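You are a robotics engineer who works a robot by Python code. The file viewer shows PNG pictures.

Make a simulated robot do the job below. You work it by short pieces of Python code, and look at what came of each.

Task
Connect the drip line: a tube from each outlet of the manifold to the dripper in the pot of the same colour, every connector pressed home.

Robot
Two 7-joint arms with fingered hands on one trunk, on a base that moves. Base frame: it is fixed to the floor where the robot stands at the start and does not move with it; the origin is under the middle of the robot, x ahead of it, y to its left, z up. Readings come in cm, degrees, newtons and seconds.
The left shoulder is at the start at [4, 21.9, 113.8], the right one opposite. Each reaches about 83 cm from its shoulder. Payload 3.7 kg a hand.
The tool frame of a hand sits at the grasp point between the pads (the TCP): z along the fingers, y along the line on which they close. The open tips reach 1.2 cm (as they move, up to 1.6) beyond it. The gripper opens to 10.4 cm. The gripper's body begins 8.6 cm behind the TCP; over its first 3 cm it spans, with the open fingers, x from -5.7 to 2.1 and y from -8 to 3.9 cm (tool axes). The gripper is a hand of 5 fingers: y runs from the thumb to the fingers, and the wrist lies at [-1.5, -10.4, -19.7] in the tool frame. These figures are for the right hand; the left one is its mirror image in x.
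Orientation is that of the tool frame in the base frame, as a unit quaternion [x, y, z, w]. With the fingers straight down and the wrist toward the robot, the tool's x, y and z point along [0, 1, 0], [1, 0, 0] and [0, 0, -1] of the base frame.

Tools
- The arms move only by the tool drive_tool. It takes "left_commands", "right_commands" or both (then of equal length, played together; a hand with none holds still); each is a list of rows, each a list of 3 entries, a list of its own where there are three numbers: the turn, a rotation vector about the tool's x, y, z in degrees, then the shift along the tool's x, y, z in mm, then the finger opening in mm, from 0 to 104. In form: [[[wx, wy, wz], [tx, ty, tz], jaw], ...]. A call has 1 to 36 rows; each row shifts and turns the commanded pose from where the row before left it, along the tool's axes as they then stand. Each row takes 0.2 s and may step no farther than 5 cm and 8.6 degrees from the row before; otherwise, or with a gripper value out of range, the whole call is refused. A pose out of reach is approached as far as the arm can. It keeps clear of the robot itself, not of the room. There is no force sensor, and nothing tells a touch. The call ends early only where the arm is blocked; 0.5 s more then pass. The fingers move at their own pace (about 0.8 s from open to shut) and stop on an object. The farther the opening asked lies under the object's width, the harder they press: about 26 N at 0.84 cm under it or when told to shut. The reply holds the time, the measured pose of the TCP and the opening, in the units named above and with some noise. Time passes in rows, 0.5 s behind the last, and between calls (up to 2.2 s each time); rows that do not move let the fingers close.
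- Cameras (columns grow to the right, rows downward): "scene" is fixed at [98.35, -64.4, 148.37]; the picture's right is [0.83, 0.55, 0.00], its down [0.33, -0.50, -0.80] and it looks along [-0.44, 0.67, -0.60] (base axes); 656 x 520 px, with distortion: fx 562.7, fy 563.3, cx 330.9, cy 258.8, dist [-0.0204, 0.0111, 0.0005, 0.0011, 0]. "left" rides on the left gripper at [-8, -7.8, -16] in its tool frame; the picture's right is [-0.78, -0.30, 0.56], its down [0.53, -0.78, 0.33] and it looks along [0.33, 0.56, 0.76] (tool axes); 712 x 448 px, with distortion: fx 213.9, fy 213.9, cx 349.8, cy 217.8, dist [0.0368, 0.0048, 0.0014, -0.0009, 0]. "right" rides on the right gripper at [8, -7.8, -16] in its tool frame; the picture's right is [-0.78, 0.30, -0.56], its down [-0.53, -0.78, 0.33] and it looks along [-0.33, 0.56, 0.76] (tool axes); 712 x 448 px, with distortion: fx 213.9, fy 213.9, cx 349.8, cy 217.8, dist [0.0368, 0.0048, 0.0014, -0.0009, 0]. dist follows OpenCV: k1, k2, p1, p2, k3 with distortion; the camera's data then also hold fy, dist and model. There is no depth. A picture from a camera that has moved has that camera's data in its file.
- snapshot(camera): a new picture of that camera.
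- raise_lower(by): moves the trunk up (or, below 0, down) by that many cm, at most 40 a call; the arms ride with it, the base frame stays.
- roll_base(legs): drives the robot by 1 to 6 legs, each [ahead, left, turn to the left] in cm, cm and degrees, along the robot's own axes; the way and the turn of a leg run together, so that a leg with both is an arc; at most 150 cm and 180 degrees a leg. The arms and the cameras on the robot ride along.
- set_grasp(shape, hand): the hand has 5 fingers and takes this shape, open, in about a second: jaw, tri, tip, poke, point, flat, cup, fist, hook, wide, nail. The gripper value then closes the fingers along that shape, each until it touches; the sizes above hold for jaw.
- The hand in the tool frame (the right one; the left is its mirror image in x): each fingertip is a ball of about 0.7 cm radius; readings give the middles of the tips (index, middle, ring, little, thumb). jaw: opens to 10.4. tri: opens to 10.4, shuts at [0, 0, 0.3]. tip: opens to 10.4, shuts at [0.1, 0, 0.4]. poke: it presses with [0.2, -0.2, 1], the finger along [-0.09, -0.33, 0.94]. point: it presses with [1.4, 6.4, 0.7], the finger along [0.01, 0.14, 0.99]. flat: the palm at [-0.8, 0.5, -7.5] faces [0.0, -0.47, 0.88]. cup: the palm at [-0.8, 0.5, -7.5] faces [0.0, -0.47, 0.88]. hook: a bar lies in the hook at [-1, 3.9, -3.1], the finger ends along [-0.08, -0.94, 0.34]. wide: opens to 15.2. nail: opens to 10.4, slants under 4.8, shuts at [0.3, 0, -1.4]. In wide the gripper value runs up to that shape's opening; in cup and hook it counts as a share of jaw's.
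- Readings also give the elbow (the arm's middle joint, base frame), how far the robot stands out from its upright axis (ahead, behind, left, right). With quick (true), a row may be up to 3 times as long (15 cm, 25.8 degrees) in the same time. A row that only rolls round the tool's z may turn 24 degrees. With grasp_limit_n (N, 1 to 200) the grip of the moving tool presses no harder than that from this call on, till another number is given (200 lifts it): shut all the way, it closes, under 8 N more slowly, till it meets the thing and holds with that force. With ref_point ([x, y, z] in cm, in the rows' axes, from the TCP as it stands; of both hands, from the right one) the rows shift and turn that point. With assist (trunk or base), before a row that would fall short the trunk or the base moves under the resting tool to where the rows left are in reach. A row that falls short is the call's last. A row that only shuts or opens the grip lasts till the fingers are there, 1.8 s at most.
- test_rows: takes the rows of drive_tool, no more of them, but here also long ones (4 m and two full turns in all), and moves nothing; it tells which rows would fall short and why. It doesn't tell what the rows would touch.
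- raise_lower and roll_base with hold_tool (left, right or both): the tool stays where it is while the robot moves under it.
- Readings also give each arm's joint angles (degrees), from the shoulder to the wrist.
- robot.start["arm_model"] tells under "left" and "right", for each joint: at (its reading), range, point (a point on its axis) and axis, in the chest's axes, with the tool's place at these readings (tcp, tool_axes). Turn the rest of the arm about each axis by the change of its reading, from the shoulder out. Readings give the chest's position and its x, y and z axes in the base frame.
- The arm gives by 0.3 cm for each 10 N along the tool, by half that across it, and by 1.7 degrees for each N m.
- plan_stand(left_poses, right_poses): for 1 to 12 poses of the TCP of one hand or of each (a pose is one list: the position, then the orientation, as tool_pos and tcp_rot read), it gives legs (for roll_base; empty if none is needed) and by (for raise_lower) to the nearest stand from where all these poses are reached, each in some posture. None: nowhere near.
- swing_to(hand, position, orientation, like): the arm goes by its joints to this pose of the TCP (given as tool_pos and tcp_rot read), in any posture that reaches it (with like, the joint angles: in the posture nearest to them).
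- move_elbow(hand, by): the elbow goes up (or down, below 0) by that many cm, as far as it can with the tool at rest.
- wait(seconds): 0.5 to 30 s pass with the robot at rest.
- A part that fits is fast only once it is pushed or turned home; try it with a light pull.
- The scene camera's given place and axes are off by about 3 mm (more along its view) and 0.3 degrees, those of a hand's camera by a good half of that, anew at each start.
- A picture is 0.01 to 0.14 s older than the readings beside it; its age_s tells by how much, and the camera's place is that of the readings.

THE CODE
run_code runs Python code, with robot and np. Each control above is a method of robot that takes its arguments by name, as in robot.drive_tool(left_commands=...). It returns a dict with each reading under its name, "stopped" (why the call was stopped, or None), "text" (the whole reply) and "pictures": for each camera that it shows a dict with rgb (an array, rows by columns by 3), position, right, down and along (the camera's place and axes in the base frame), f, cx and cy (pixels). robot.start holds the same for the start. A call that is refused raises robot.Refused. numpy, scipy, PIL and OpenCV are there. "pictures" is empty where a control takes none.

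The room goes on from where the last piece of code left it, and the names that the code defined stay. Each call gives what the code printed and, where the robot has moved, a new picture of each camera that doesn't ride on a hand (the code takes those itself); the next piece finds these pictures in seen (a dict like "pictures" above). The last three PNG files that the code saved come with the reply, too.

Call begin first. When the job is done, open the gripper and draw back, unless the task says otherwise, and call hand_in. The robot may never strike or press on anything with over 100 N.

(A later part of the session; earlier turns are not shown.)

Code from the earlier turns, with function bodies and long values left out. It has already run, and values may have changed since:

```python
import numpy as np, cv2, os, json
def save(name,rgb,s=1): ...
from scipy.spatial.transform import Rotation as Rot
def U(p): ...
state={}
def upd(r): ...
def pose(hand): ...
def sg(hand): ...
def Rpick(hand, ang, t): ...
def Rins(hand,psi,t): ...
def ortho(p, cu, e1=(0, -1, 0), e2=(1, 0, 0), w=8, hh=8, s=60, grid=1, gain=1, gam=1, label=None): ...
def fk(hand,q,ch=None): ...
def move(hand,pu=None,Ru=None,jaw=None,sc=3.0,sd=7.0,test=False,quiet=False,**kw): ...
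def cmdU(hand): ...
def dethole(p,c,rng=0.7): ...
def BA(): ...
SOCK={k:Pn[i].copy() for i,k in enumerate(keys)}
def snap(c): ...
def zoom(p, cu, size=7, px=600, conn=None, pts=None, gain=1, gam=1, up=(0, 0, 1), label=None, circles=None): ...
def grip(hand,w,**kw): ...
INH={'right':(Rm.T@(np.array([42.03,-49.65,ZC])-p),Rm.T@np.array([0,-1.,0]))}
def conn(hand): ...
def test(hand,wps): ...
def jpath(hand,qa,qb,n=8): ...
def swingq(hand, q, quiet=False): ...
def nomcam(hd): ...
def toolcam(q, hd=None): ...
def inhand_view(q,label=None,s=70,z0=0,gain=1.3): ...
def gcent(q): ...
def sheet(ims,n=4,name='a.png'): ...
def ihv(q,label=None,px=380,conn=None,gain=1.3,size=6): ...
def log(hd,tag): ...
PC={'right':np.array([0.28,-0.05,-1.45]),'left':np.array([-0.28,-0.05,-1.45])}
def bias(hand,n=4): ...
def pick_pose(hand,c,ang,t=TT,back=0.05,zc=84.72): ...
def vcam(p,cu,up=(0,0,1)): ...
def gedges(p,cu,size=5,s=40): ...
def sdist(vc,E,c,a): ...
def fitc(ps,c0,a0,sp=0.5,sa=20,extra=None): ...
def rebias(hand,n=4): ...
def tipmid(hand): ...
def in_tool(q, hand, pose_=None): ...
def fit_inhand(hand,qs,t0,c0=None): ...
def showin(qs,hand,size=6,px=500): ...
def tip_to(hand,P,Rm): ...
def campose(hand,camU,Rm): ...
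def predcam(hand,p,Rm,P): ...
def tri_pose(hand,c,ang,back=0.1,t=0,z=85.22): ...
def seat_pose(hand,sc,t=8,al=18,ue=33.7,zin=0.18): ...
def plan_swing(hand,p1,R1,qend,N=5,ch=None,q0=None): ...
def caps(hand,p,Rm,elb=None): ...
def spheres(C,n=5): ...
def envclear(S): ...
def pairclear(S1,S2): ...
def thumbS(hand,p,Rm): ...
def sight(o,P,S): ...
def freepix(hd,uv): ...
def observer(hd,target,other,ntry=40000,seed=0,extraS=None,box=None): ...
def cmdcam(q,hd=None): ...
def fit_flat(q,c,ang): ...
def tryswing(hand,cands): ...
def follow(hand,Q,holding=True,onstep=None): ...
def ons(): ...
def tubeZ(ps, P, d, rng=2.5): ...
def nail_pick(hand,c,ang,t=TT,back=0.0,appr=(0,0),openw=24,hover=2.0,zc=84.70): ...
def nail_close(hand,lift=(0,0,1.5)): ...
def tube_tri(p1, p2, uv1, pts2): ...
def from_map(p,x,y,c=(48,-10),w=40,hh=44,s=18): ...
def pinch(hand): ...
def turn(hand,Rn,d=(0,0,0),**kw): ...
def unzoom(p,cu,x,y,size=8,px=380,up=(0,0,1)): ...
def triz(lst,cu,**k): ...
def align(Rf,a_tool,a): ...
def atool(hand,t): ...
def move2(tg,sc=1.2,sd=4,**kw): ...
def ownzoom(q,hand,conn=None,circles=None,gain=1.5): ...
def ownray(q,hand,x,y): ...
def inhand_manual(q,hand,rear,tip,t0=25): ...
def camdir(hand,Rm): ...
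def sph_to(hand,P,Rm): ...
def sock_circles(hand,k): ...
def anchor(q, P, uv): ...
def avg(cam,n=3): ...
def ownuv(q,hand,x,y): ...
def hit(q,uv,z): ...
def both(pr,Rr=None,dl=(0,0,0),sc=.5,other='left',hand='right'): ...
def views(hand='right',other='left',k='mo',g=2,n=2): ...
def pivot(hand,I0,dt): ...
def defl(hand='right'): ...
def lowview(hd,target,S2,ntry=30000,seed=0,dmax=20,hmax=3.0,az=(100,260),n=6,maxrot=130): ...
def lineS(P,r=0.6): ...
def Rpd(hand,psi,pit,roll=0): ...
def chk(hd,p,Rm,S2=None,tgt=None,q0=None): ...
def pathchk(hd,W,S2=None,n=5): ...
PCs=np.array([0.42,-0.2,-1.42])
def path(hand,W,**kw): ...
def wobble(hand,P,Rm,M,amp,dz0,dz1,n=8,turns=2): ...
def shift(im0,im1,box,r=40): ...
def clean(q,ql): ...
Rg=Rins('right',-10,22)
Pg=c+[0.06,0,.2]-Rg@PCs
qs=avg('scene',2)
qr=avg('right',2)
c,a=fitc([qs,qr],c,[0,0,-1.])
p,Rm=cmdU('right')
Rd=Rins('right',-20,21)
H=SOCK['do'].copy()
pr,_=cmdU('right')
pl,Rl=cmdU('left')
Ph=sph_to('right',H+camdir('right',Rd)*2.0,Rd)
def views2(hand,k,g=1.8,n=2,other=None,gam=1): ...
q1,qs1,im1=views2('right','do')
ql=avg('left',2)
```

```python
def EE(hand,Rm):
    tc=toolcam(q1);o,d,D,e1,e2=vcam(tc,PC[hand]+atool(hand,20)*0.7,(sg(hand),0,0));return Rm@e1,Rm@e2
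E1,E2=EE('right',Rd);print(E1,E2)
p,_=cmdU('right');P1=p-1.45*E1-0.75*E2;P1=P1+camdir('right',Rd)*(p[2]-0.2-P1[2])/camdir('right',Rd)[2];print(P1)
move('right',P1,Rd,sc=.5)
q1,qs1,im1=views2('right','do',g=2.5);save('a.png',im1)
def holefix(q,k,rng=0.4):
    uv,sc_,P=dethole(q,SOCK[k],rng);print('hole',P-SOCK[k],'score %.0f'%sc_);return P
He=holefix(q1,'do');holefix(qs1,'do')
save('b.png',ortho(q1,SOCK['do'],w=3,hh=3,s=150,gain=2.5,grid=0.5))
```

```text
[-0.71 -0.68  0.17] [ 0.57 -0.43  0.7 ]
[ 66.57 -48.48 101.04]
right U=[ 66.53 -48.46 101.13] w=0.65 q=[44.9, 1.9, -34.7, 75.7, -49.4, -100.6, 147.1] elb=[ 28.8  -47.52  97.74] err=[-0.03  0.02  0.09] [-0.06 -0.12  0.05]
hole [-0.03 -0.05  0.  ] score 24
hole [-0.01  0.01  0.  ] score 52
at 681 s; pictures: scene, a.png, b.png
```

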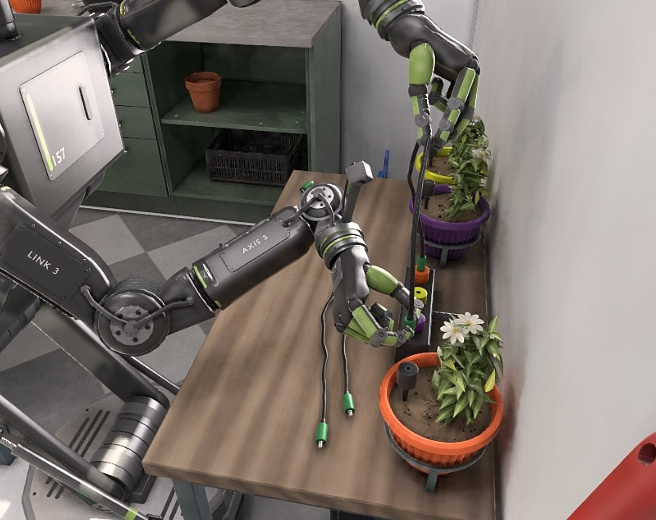

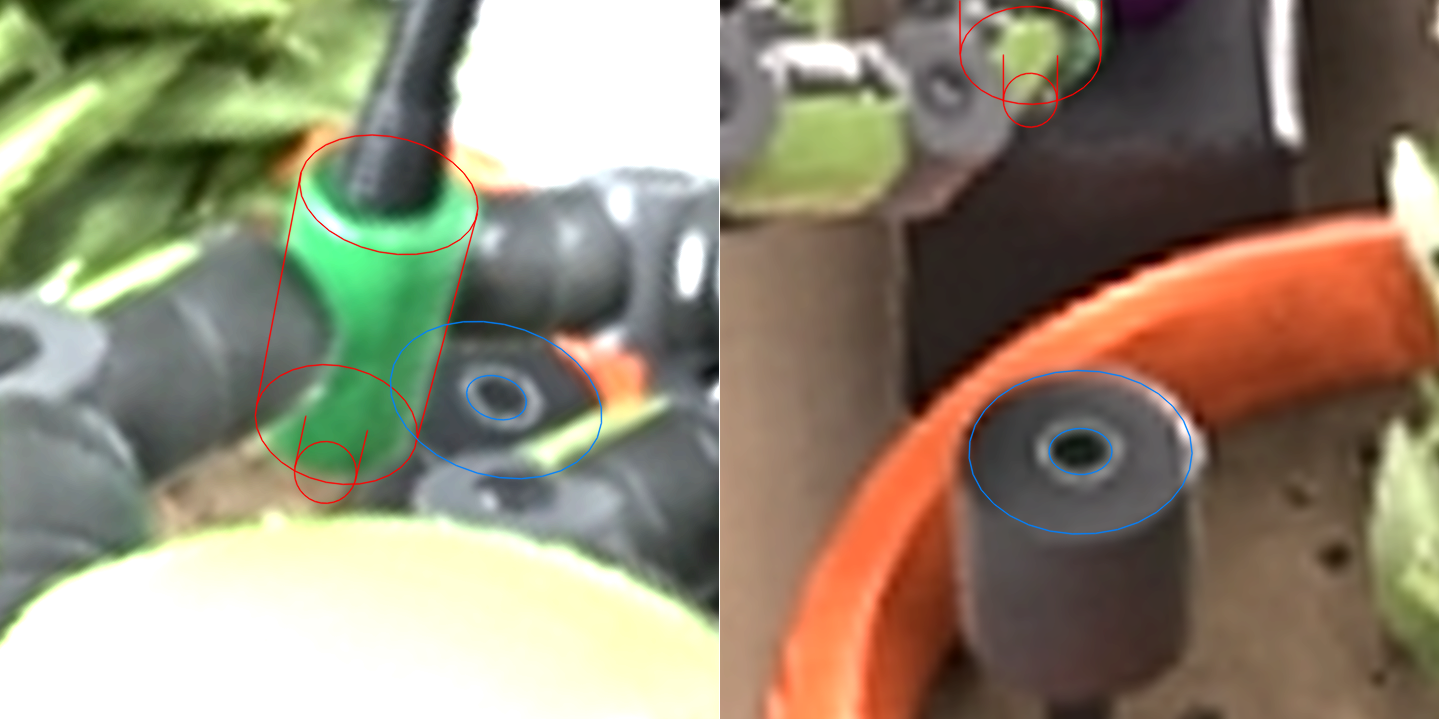

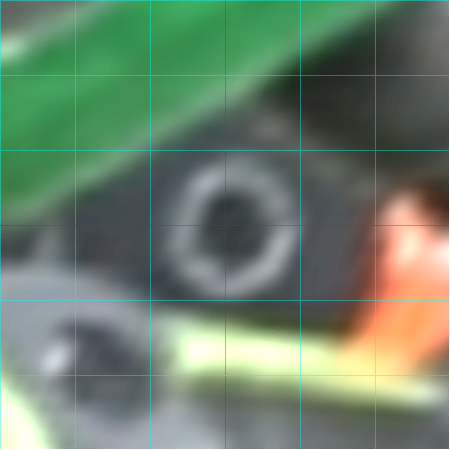

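```python
cd=camdir('right',Rd)
move('right',sph_to('right',He+cd*2.0,Rd),Rd,sc=.6,quiet=True)
move('right',sph_to('right',He+cd*0.8,Rd),Rd,sc=.4)
F1=fk('right',np.array(state['right_joint angles']))[0]-cmdU('right')[0]
q1,qs1,im1=views2('right','do',g=2.2)
move('right',sph_to('right',He+[0,0,0.35],Rd),Rd,sc=.2)
F2=fk('right',np.array(state['right_joint angles']))[0]-cmdU('right')[0];FK0=(F1+F2)/2;print(F1,F2)
q2,qs2,im2=views2('right','do',g=2.2)
save('a.png',im1);save('b.png',im2)
```

```text
right U=[ 66.61 -51.41 100.06] w=0.65 q=[43.1, 5.0, -32.8, 77.1, -48.3, -97.8, 147.1] elb=[ 28.29 -49.62  97.12] err=[-0.08  0.02  0.01] [-0.06 -0.12  0.05]
right U=[ 66.96 -51.91  99.87] w=0.65 q=[43.1, 5.3, -32.5, 76.5, -48.1, -96.9, 147.4] elb=[ 28.19 -49.9   97.06] err=[-0.04 -0.04  0.06] [-0.03 -0.13  0.21]
[-0.22  0.12  0.35] [-0.24  0.16  0.37]
at 684 s; pictures: scene, a.png, b.png
```

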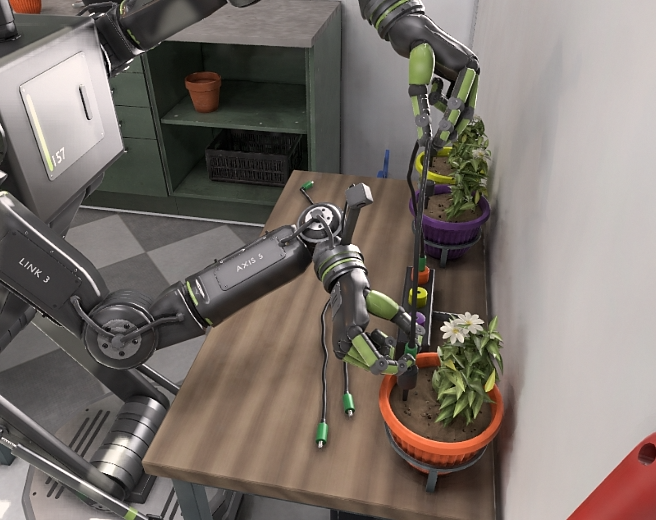

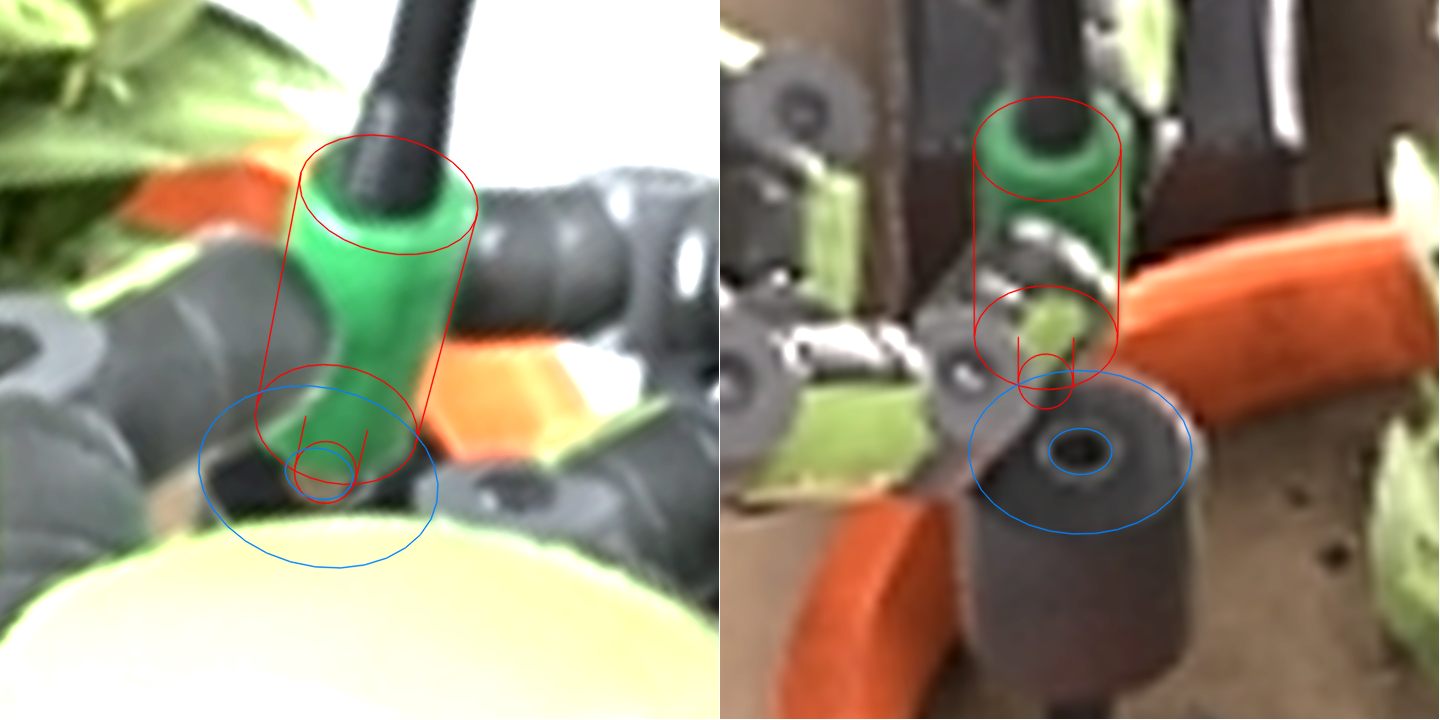

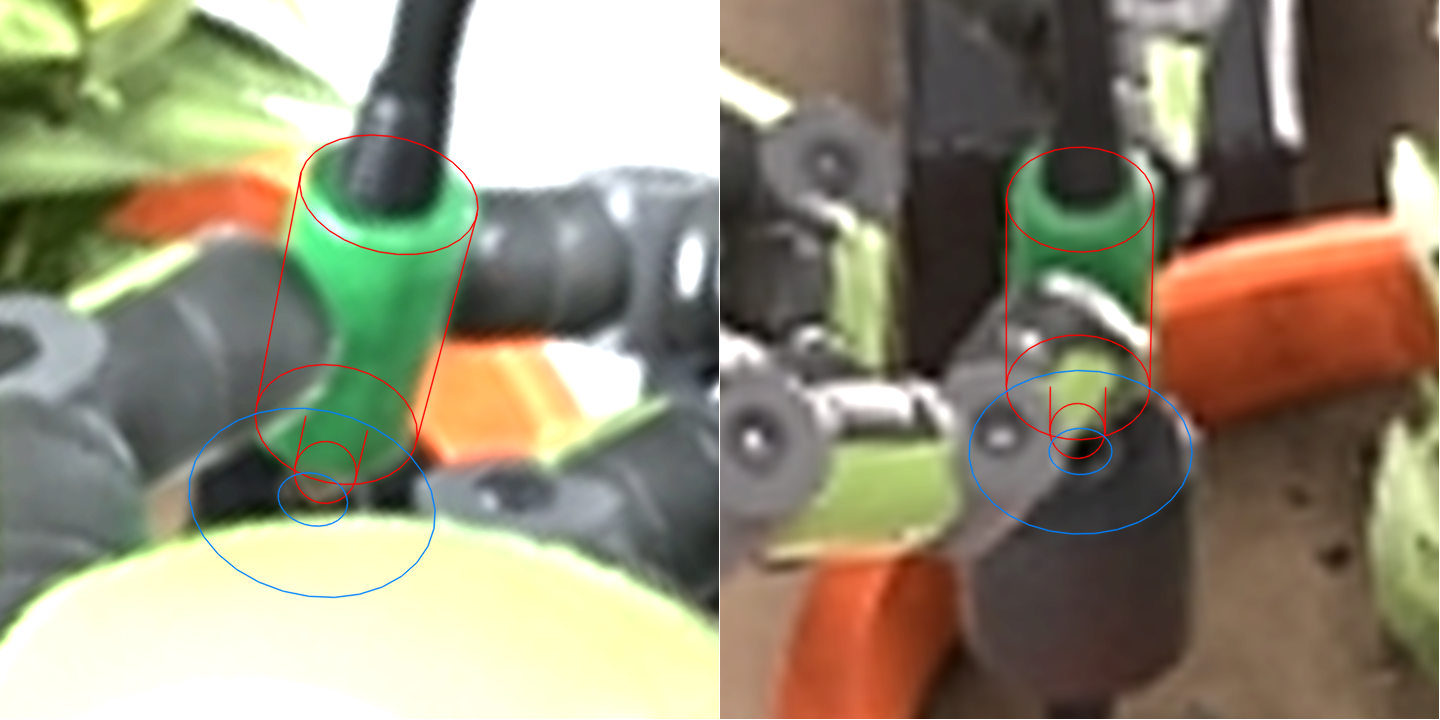

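```python
Hx=He+[-0.02,-0.05,0]
def press(hand,k,Hx,Rm,zs,lim=0.9,show=True):
    out=[]
    for z in zs:
        move(hand,sph_to(hand,Hx+[0,0,z],Rm),Rm,sc=.1,quiet=True)
        pf=fk(hand,np.array(state[hand+'_joint angles']))[0]-FK0;pc,Rc=cmdU(hand);pm=U(pose(hand)[0]);d=0.65*(pf-pc)+0.35*(pm-pc)
        print('cmd %.2f defl'%z,d,'sphere depth %.2f'%(z+d[2]),'w',state[hand+'_width'])
        if show: out.append(views2(hand,k,g=2.2,n=1)[2])
        if d[2]>lim: break
    return out,d
ims_,d=press('right','do',Hx,Rd,[0.05,-0.2,-0.45])
save('a.png',ims_[0]);save('b.png',ims_[2])
```

```text
cmd 0.05 defl [ 0.   -0.06 -0.03] sphere depth 0.02 w 0.65
cmd -0.20 defl [-0.02 -0.04  0.14] sphere depth -0.06 w 0.65
cmd -0.45 defl [-0.11  0.    0.26] sphere depth -0.19 w 0.65
at 687 s; pictures: scene, a.png, b.png
```

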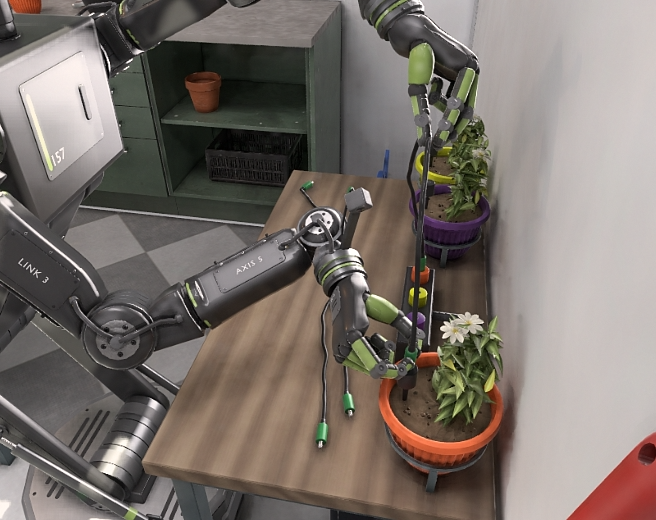

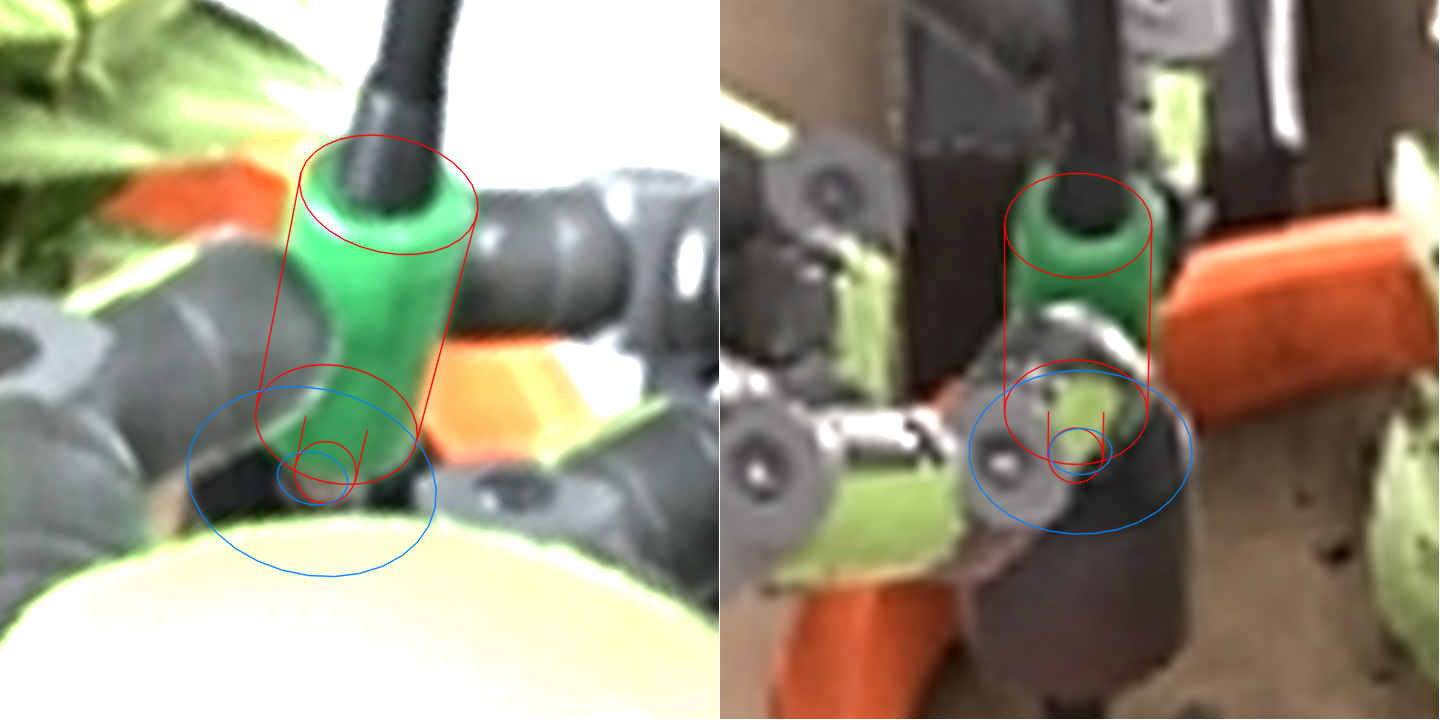

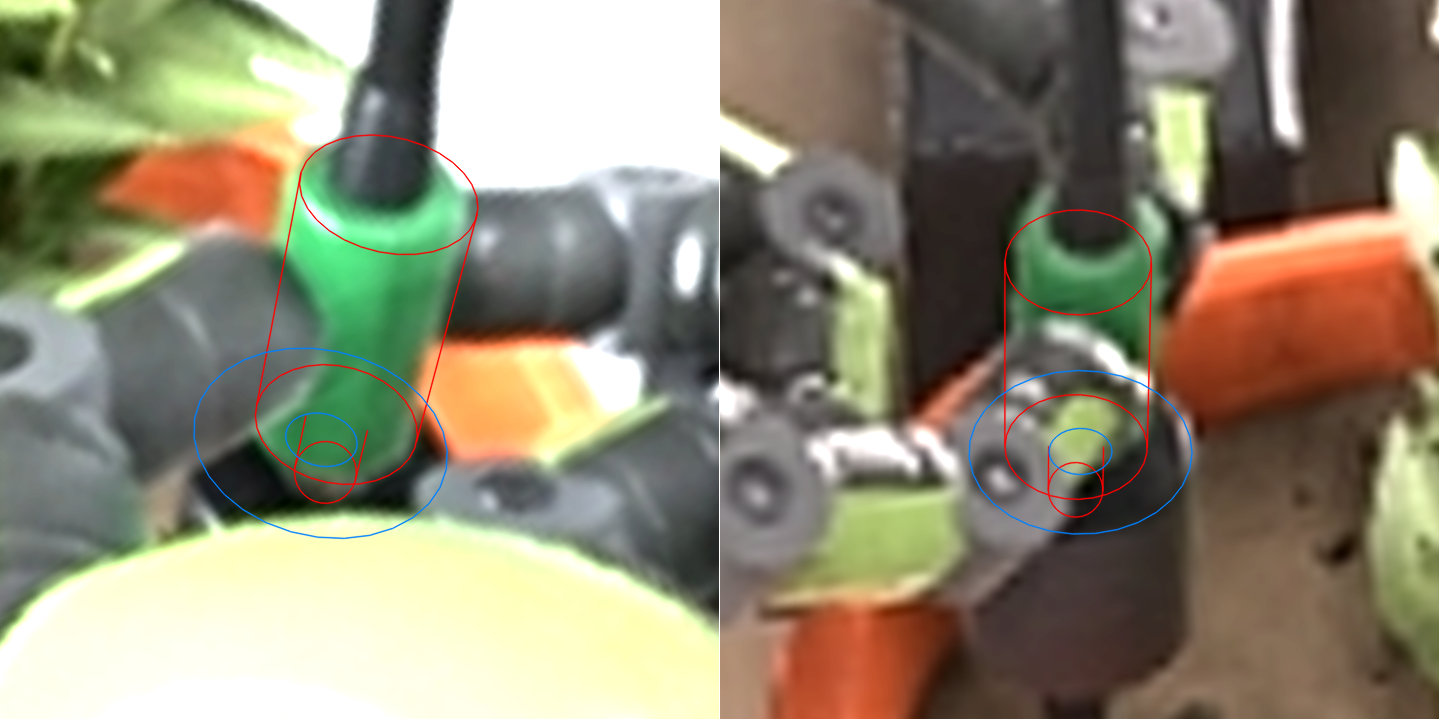

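```python
ims_,d=press('right','do',Hx+[-0.04,0,0],Rd,[-0.7,-0.9,-1.1,-1.25],lim=0.8)
save('a.png',ims_[1]);save('b.png',ims_[-1])
```

```text
cmd -0.70 defl [-0.12 -0.03  0.47] sphere depth -0.23 w 0.65
cmd -0.90 defl [-0.22 -0.05  0.57] sphere depth -0.33 w 0.65
cmd -1.10 defl [-0.12 -0.13  0.68] sphere depth -0.42 w 0.67
cmd -1.25 defl [-0.07 -0.11  0.51] sphere depth -0.74 w 0.67
at 690 s; pictures: scene, a.png, b.png
```

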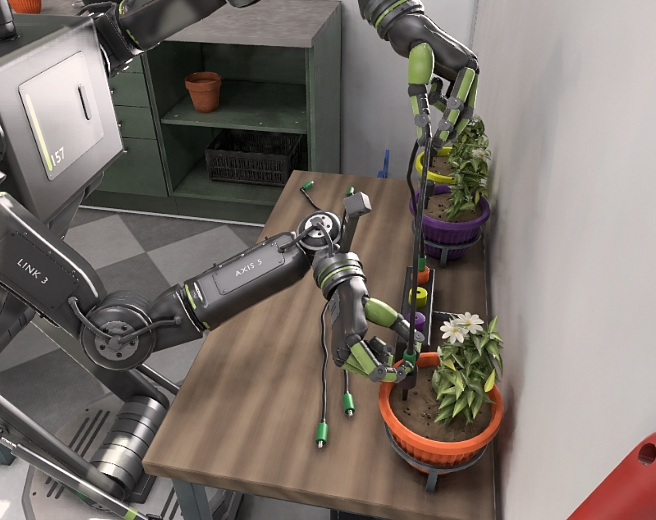

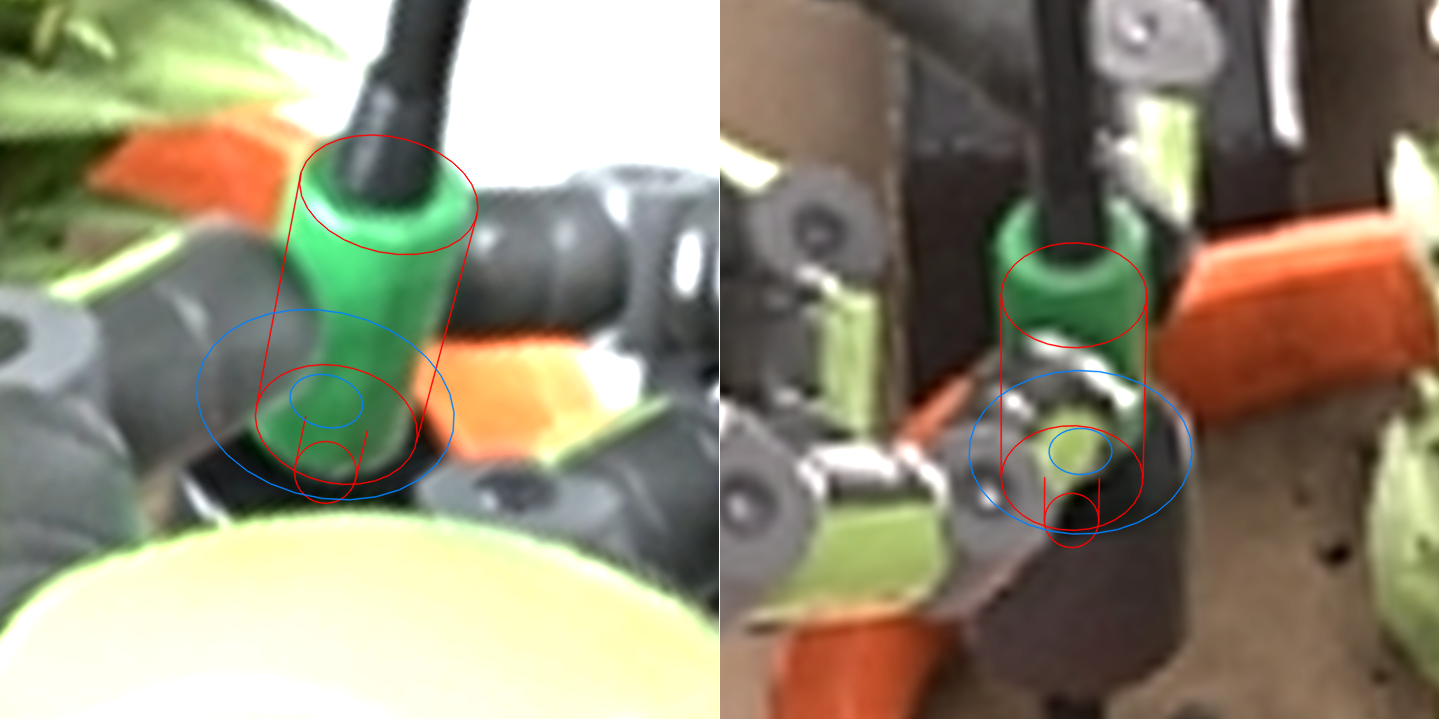

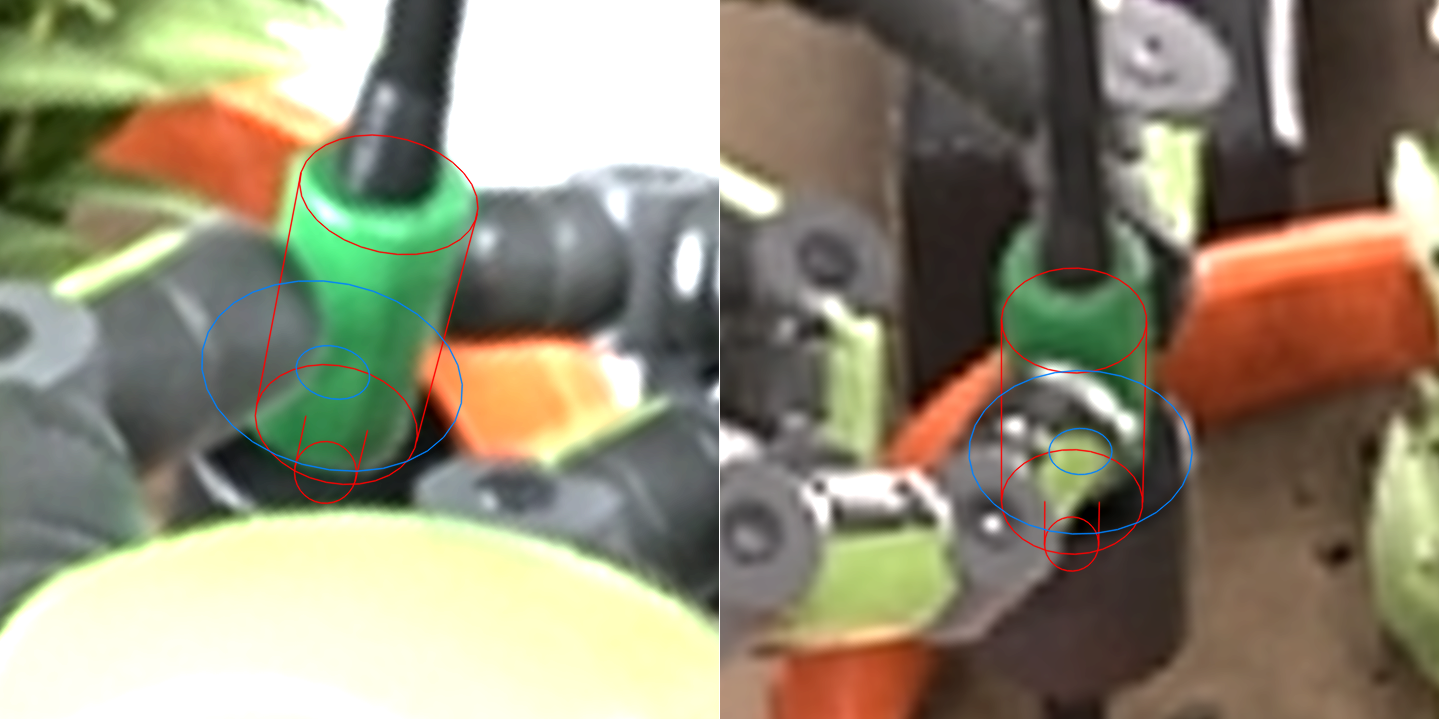

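```python
ims_,d=press('right','do',Hx+[-0.04,0,0],Rd,[-1.42,-1.55],lim=0.75)
move('right',cmdU('right')[0]+[0,0,d[2]-0.1],Rd,sc=.2,quiet=True)
grip('right',32)
p,_=cmdU('right');hdg=np.array([np.cos(np.radians(-20)),np.sin(np.radians(-20)),0])
move('right',p-hdg*2+[0,0,0.5],Rd,sc=.6,quiet=True)
move('right',p-hdg*7+[0,0,1.5],Rins('right',-12,21),sc=1.5)
q1=avg('right',2);qs=avg('scene',3)
c=SOCK['do']+[0,0,1.3];a=np.array([0,0,-1.])
save('a.png',ims_[-1])
save('b.png',np.hstack([zoom(x,c,size=6,px=600,gain=2,conn=(c,a),circles=[(SOCK['do'],a,1.1)]) for x in (q1,qs)]))
```

```text
cmd -1.42 defl [-0.1  -0.13  0.62] sphere depth -0.80 w 0.67
cmd -1.55 defl [-0.07 -0.04  0.75] sphere depth -0.80 w 0.67
right w 3.29 [[0.21, 2.23, -1.44], [-0.85, -0.4, -4.76], [0.26, -2.44, -1.52]]
right U=[ 60.17 -49.53 100.04] w=3.26 q=[32.1, 10.2, -35.3, 99.6, -47.8, -100.8, 140.1] elb=[ 23.21 -52.57  93.1 ] err=[-0.19 -0.   -0.02] [-0.07 -0.12 -0.02]
at 696 s; pictures: scene, a.png, b.png
```

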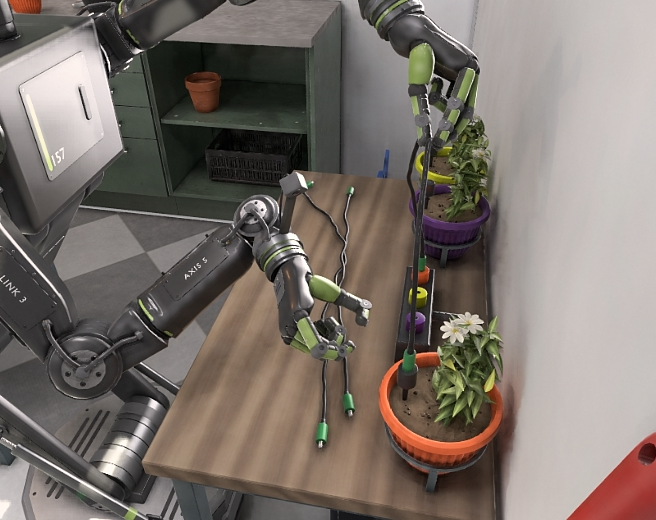

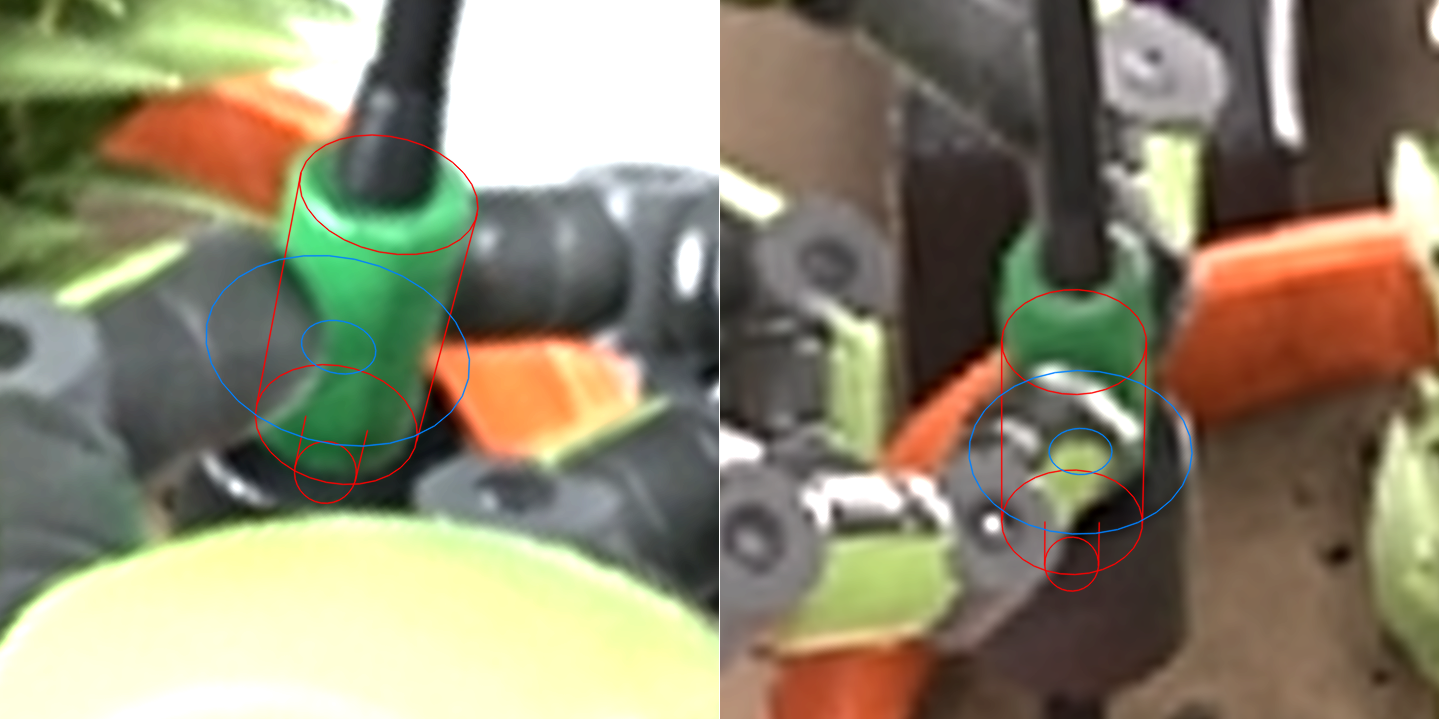

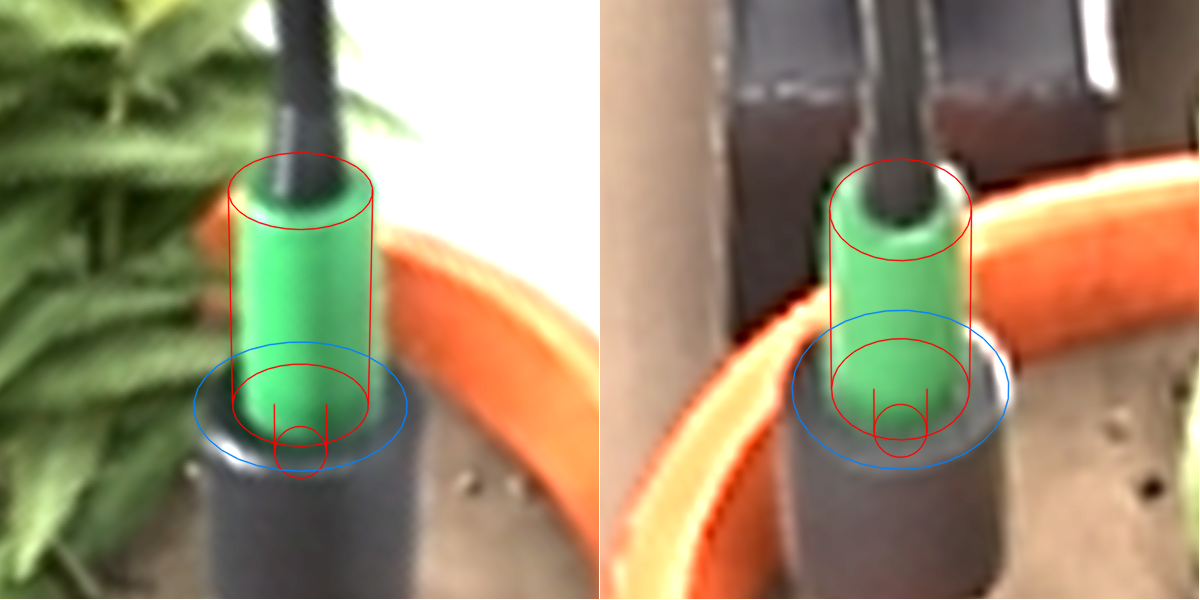

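```python
move('right',[56,-52,102],Rins('right',5,25),sc=2,quiet=True)
def Rs(deg): return Rot.from_rotvec([0,np.radians(deg),0]).as_matrix()
Rl1=Rs(-20)@Rpick('left',90,-22);Rl2=Rs(-42)@Rpick('left',90,-12);print(Rl2[:,2])
W=[(np.array([70.5,-36.5,119.]),Rl1),(np.array([74.3,-36,115.]),Rl2)]
pathchk('left',W,spheres(caps('right',*cmdU('right'),U(state['right_elbow']))))
```

```text
[ 0.65 -0.21 -0.73]
[ 70.5 -36.5 119. ] q [101.   0. -82.  53.  57. -53.  66.] er 0.00 env 2.8 pair 17.4
[ 74.3 -36.  115. ] q [ 89.  -1. -80.  58.  13. -51.  81.] er 0.00 env 0.0 pair 9.7
6 every row is in reach
at 698 s; pictures: scene
```

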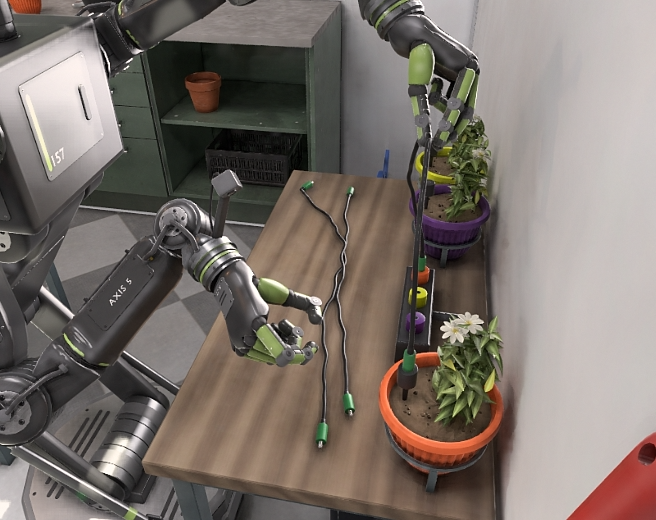

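```python
move('left',*W[0],sc=1.2,sd=4)
move('left',[73.5,-36,115.5],Rl2,sc=1,sd=4)
s0=snap('scene')['rgb']
grip('left',18,grasp_limit_n=200)
move('left',np.array([73.5,-36,115.5])-Rl2[:,2]*7,Rl2,sc=1)
move('left',[56,-22,122],Rs(-25)@Rpick('left',75,0),sc=2.5)
upd(robot.wait(seconds=1.5))
qs=snap('scene');ql=cmdcam(snap('left'));qr=cmdcam(snap('right'))
save('a.png',np.hstack([s0,qs['rgb']]),1.2);save('b.png',np.vstack([ql['rgb'],qr['rgb']]),1.5)
```

```text
left U=[ 70.37 -36.55 118.96] w=0.0 q=[119.7, -3.1, -121.2, 54.3, 89.7, -34.7, 75.1] elb=[ 32.7   -7.4  134.06] err=[-0.13 -0.05 -0.04] [0.3  0.14 0.12]
left U=[ 73.4  -36.13 115.47] w=0.0 q=[111.3, -4.4, -120.8, 61.6, 33.9, -44.5, 111.0] elb=[ 34.72  -8.09 129.37] err=[-0.1  -0.13 -0.03] [0.09 0.05 0.2 ]
left w 1.97 [[-0.89, 1.52, 0.33], [0.72, 1.66, 0.37], [-0.02, -1.71, 0.29]]
left U=[ 68.92 -34.72 120.76] w=1.97 q=[117.7, 3.3, -113.7, 76.5, 36.1, -52.8, 106.9] elb=[ 33.72  -3.82 132.97] err=[ 0.   -0.18  0.17] [0.09 0.05 0.2 ]
left U=[ 55.98 -22.07 122.19] w=1.96 q=[138.5, 25.6, -116.7, 106.4, 67.8, -54.1, 76.6] elb=[ 24.97   8.22 140.34] err=[-0.02 -0.07  0.19] [-0.12 -0.26 -0.13]
at 708 s; pictures: scene, a.png, b.png
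```

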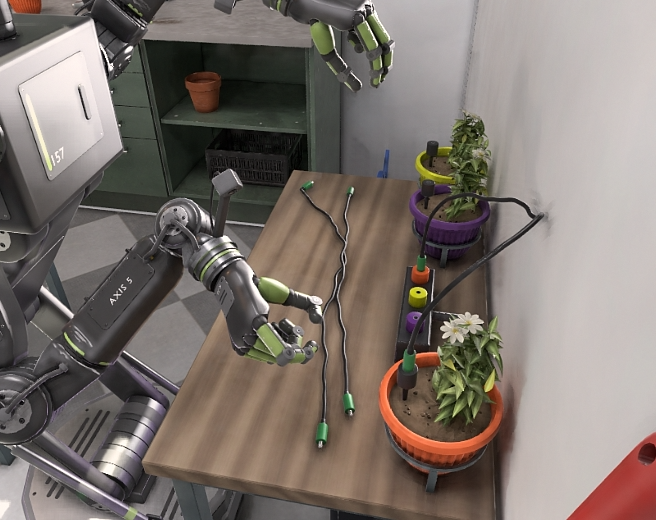

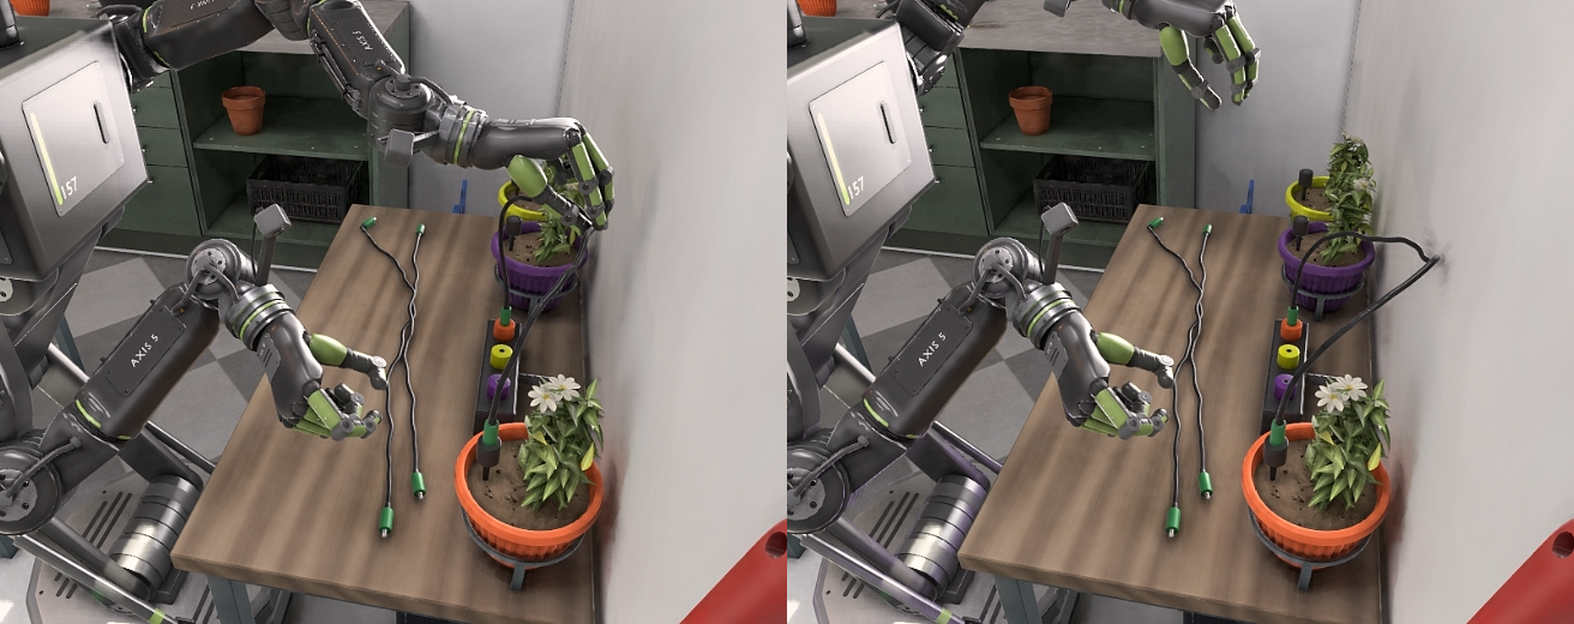

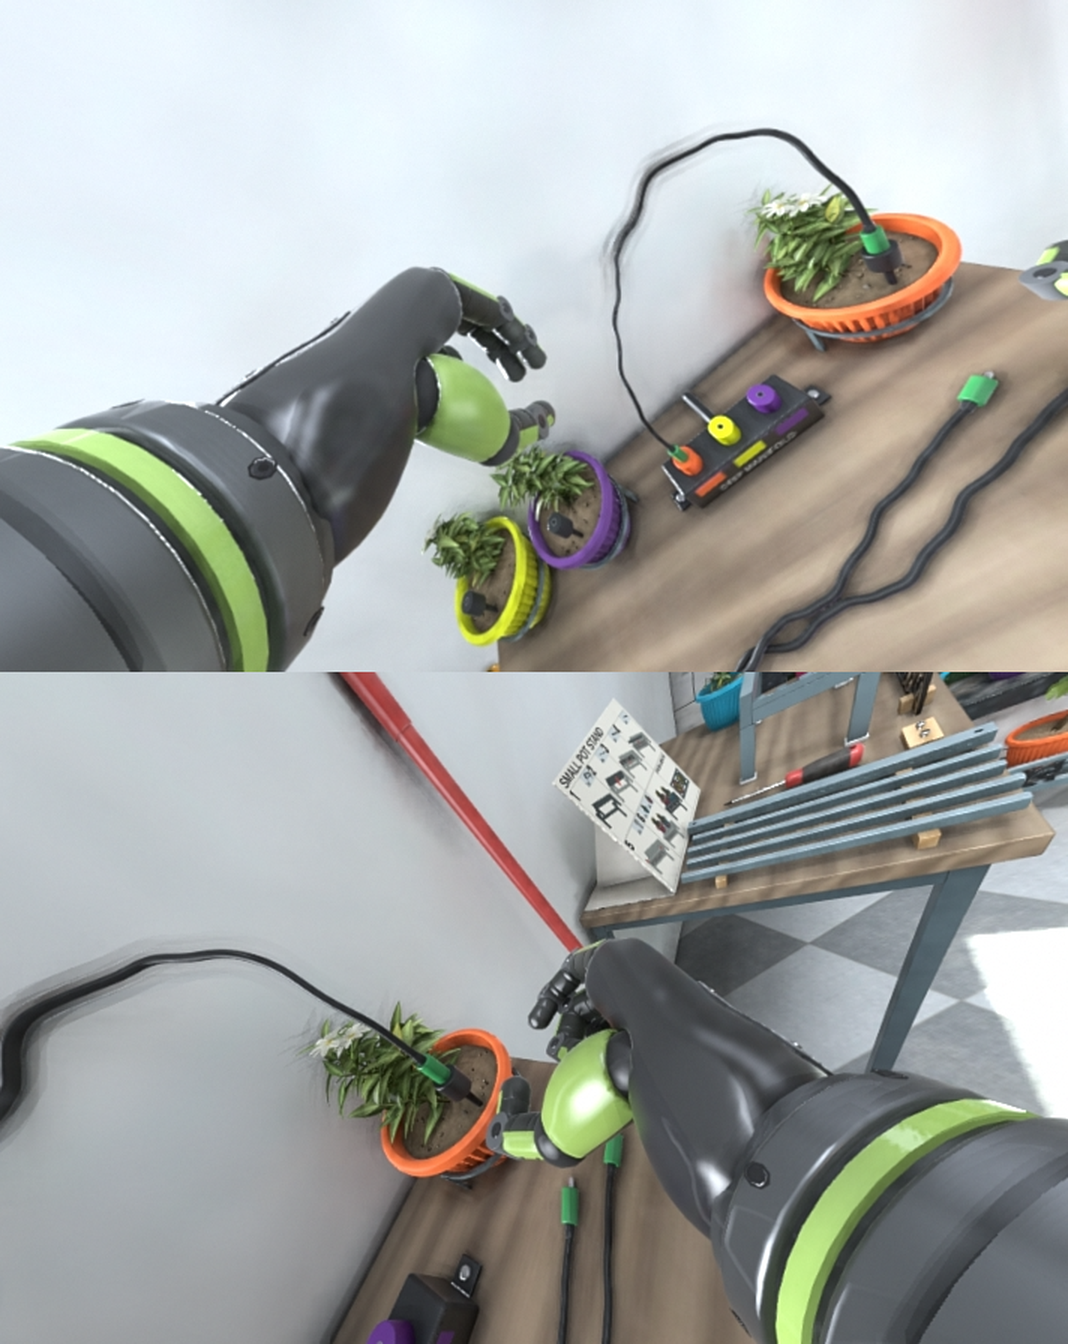

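```python
move('right',[54,-54,108],Rins('right',15,40),sc=2.5,quiet=True)
W=[(np.array([52,-2,108.]),Rpick('left',80,0)),(np.array([50,-4,100.]),Rpick('left',90,0))]
pathchk('left',W)
for p_,R_ in W: move('left',p_,R_,sc=3)
qa_=avg('left',2)
move('left',[47,19,98],Rpick('left',70,10),sc=3)
qb_=avg('left',2);qs=avg('scene',2)
save('a.png',ortho(qa_,[50,-20,84.4],w=40,hh=18,s=36,grid=0,gain=1.3))
save('b.png',ortho(qb_,[45,4,84.5],w=36,hh=26,s=36,grid=5,gain=1.2))
save('c.png',ortho(qs,[52,-20,84.4],w=84,hh=44,s=16,grid=10,gain=1.2))
```

```text
[ 52.  -2. 108.] q [ 99.  60. -85. 110.  75. -72.  42.] er 0.00 env 9.4 pair 99.0
[ 50.  -4. 100.] q [ 86.  58. -84. 119.  57. -75.  63.] er 0.00 env 10.3 pair 99.0
7 every row is in reach
left U=[ 51.9   -1.92 108.18] w=1.96 q=[129.9, 56.1, -123.2, 110.6, 84.3, -56.0, 46.2] elb=[ 20.17  21.39 130.04] err=[-0.1   0.08  0.18] [-0.05  0.1   0.24]
left U=[ 49.85  -4.15 100.11] w=1.96 q=[118.9, 53.8, -123.6, 119.7, 62.8, -58.6, 74.8] elb=[ 22.95  20.29 127.56] err=[-0.15 -0.15  0.11] [-0.06  0.1  -0.16]
left U=[46.91 19.09 98.04] w=1.96 q=[118.3, 88.4, -120.7, 106.4, 81.4, -49.9, -2.4] elb=[  7.78  27.26 119.23] err=[-0.09  0.09  0.04] [-0.03 -0.02  0.17]
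at 716 s; pictures: scene, a.png, b.png, c.png
```

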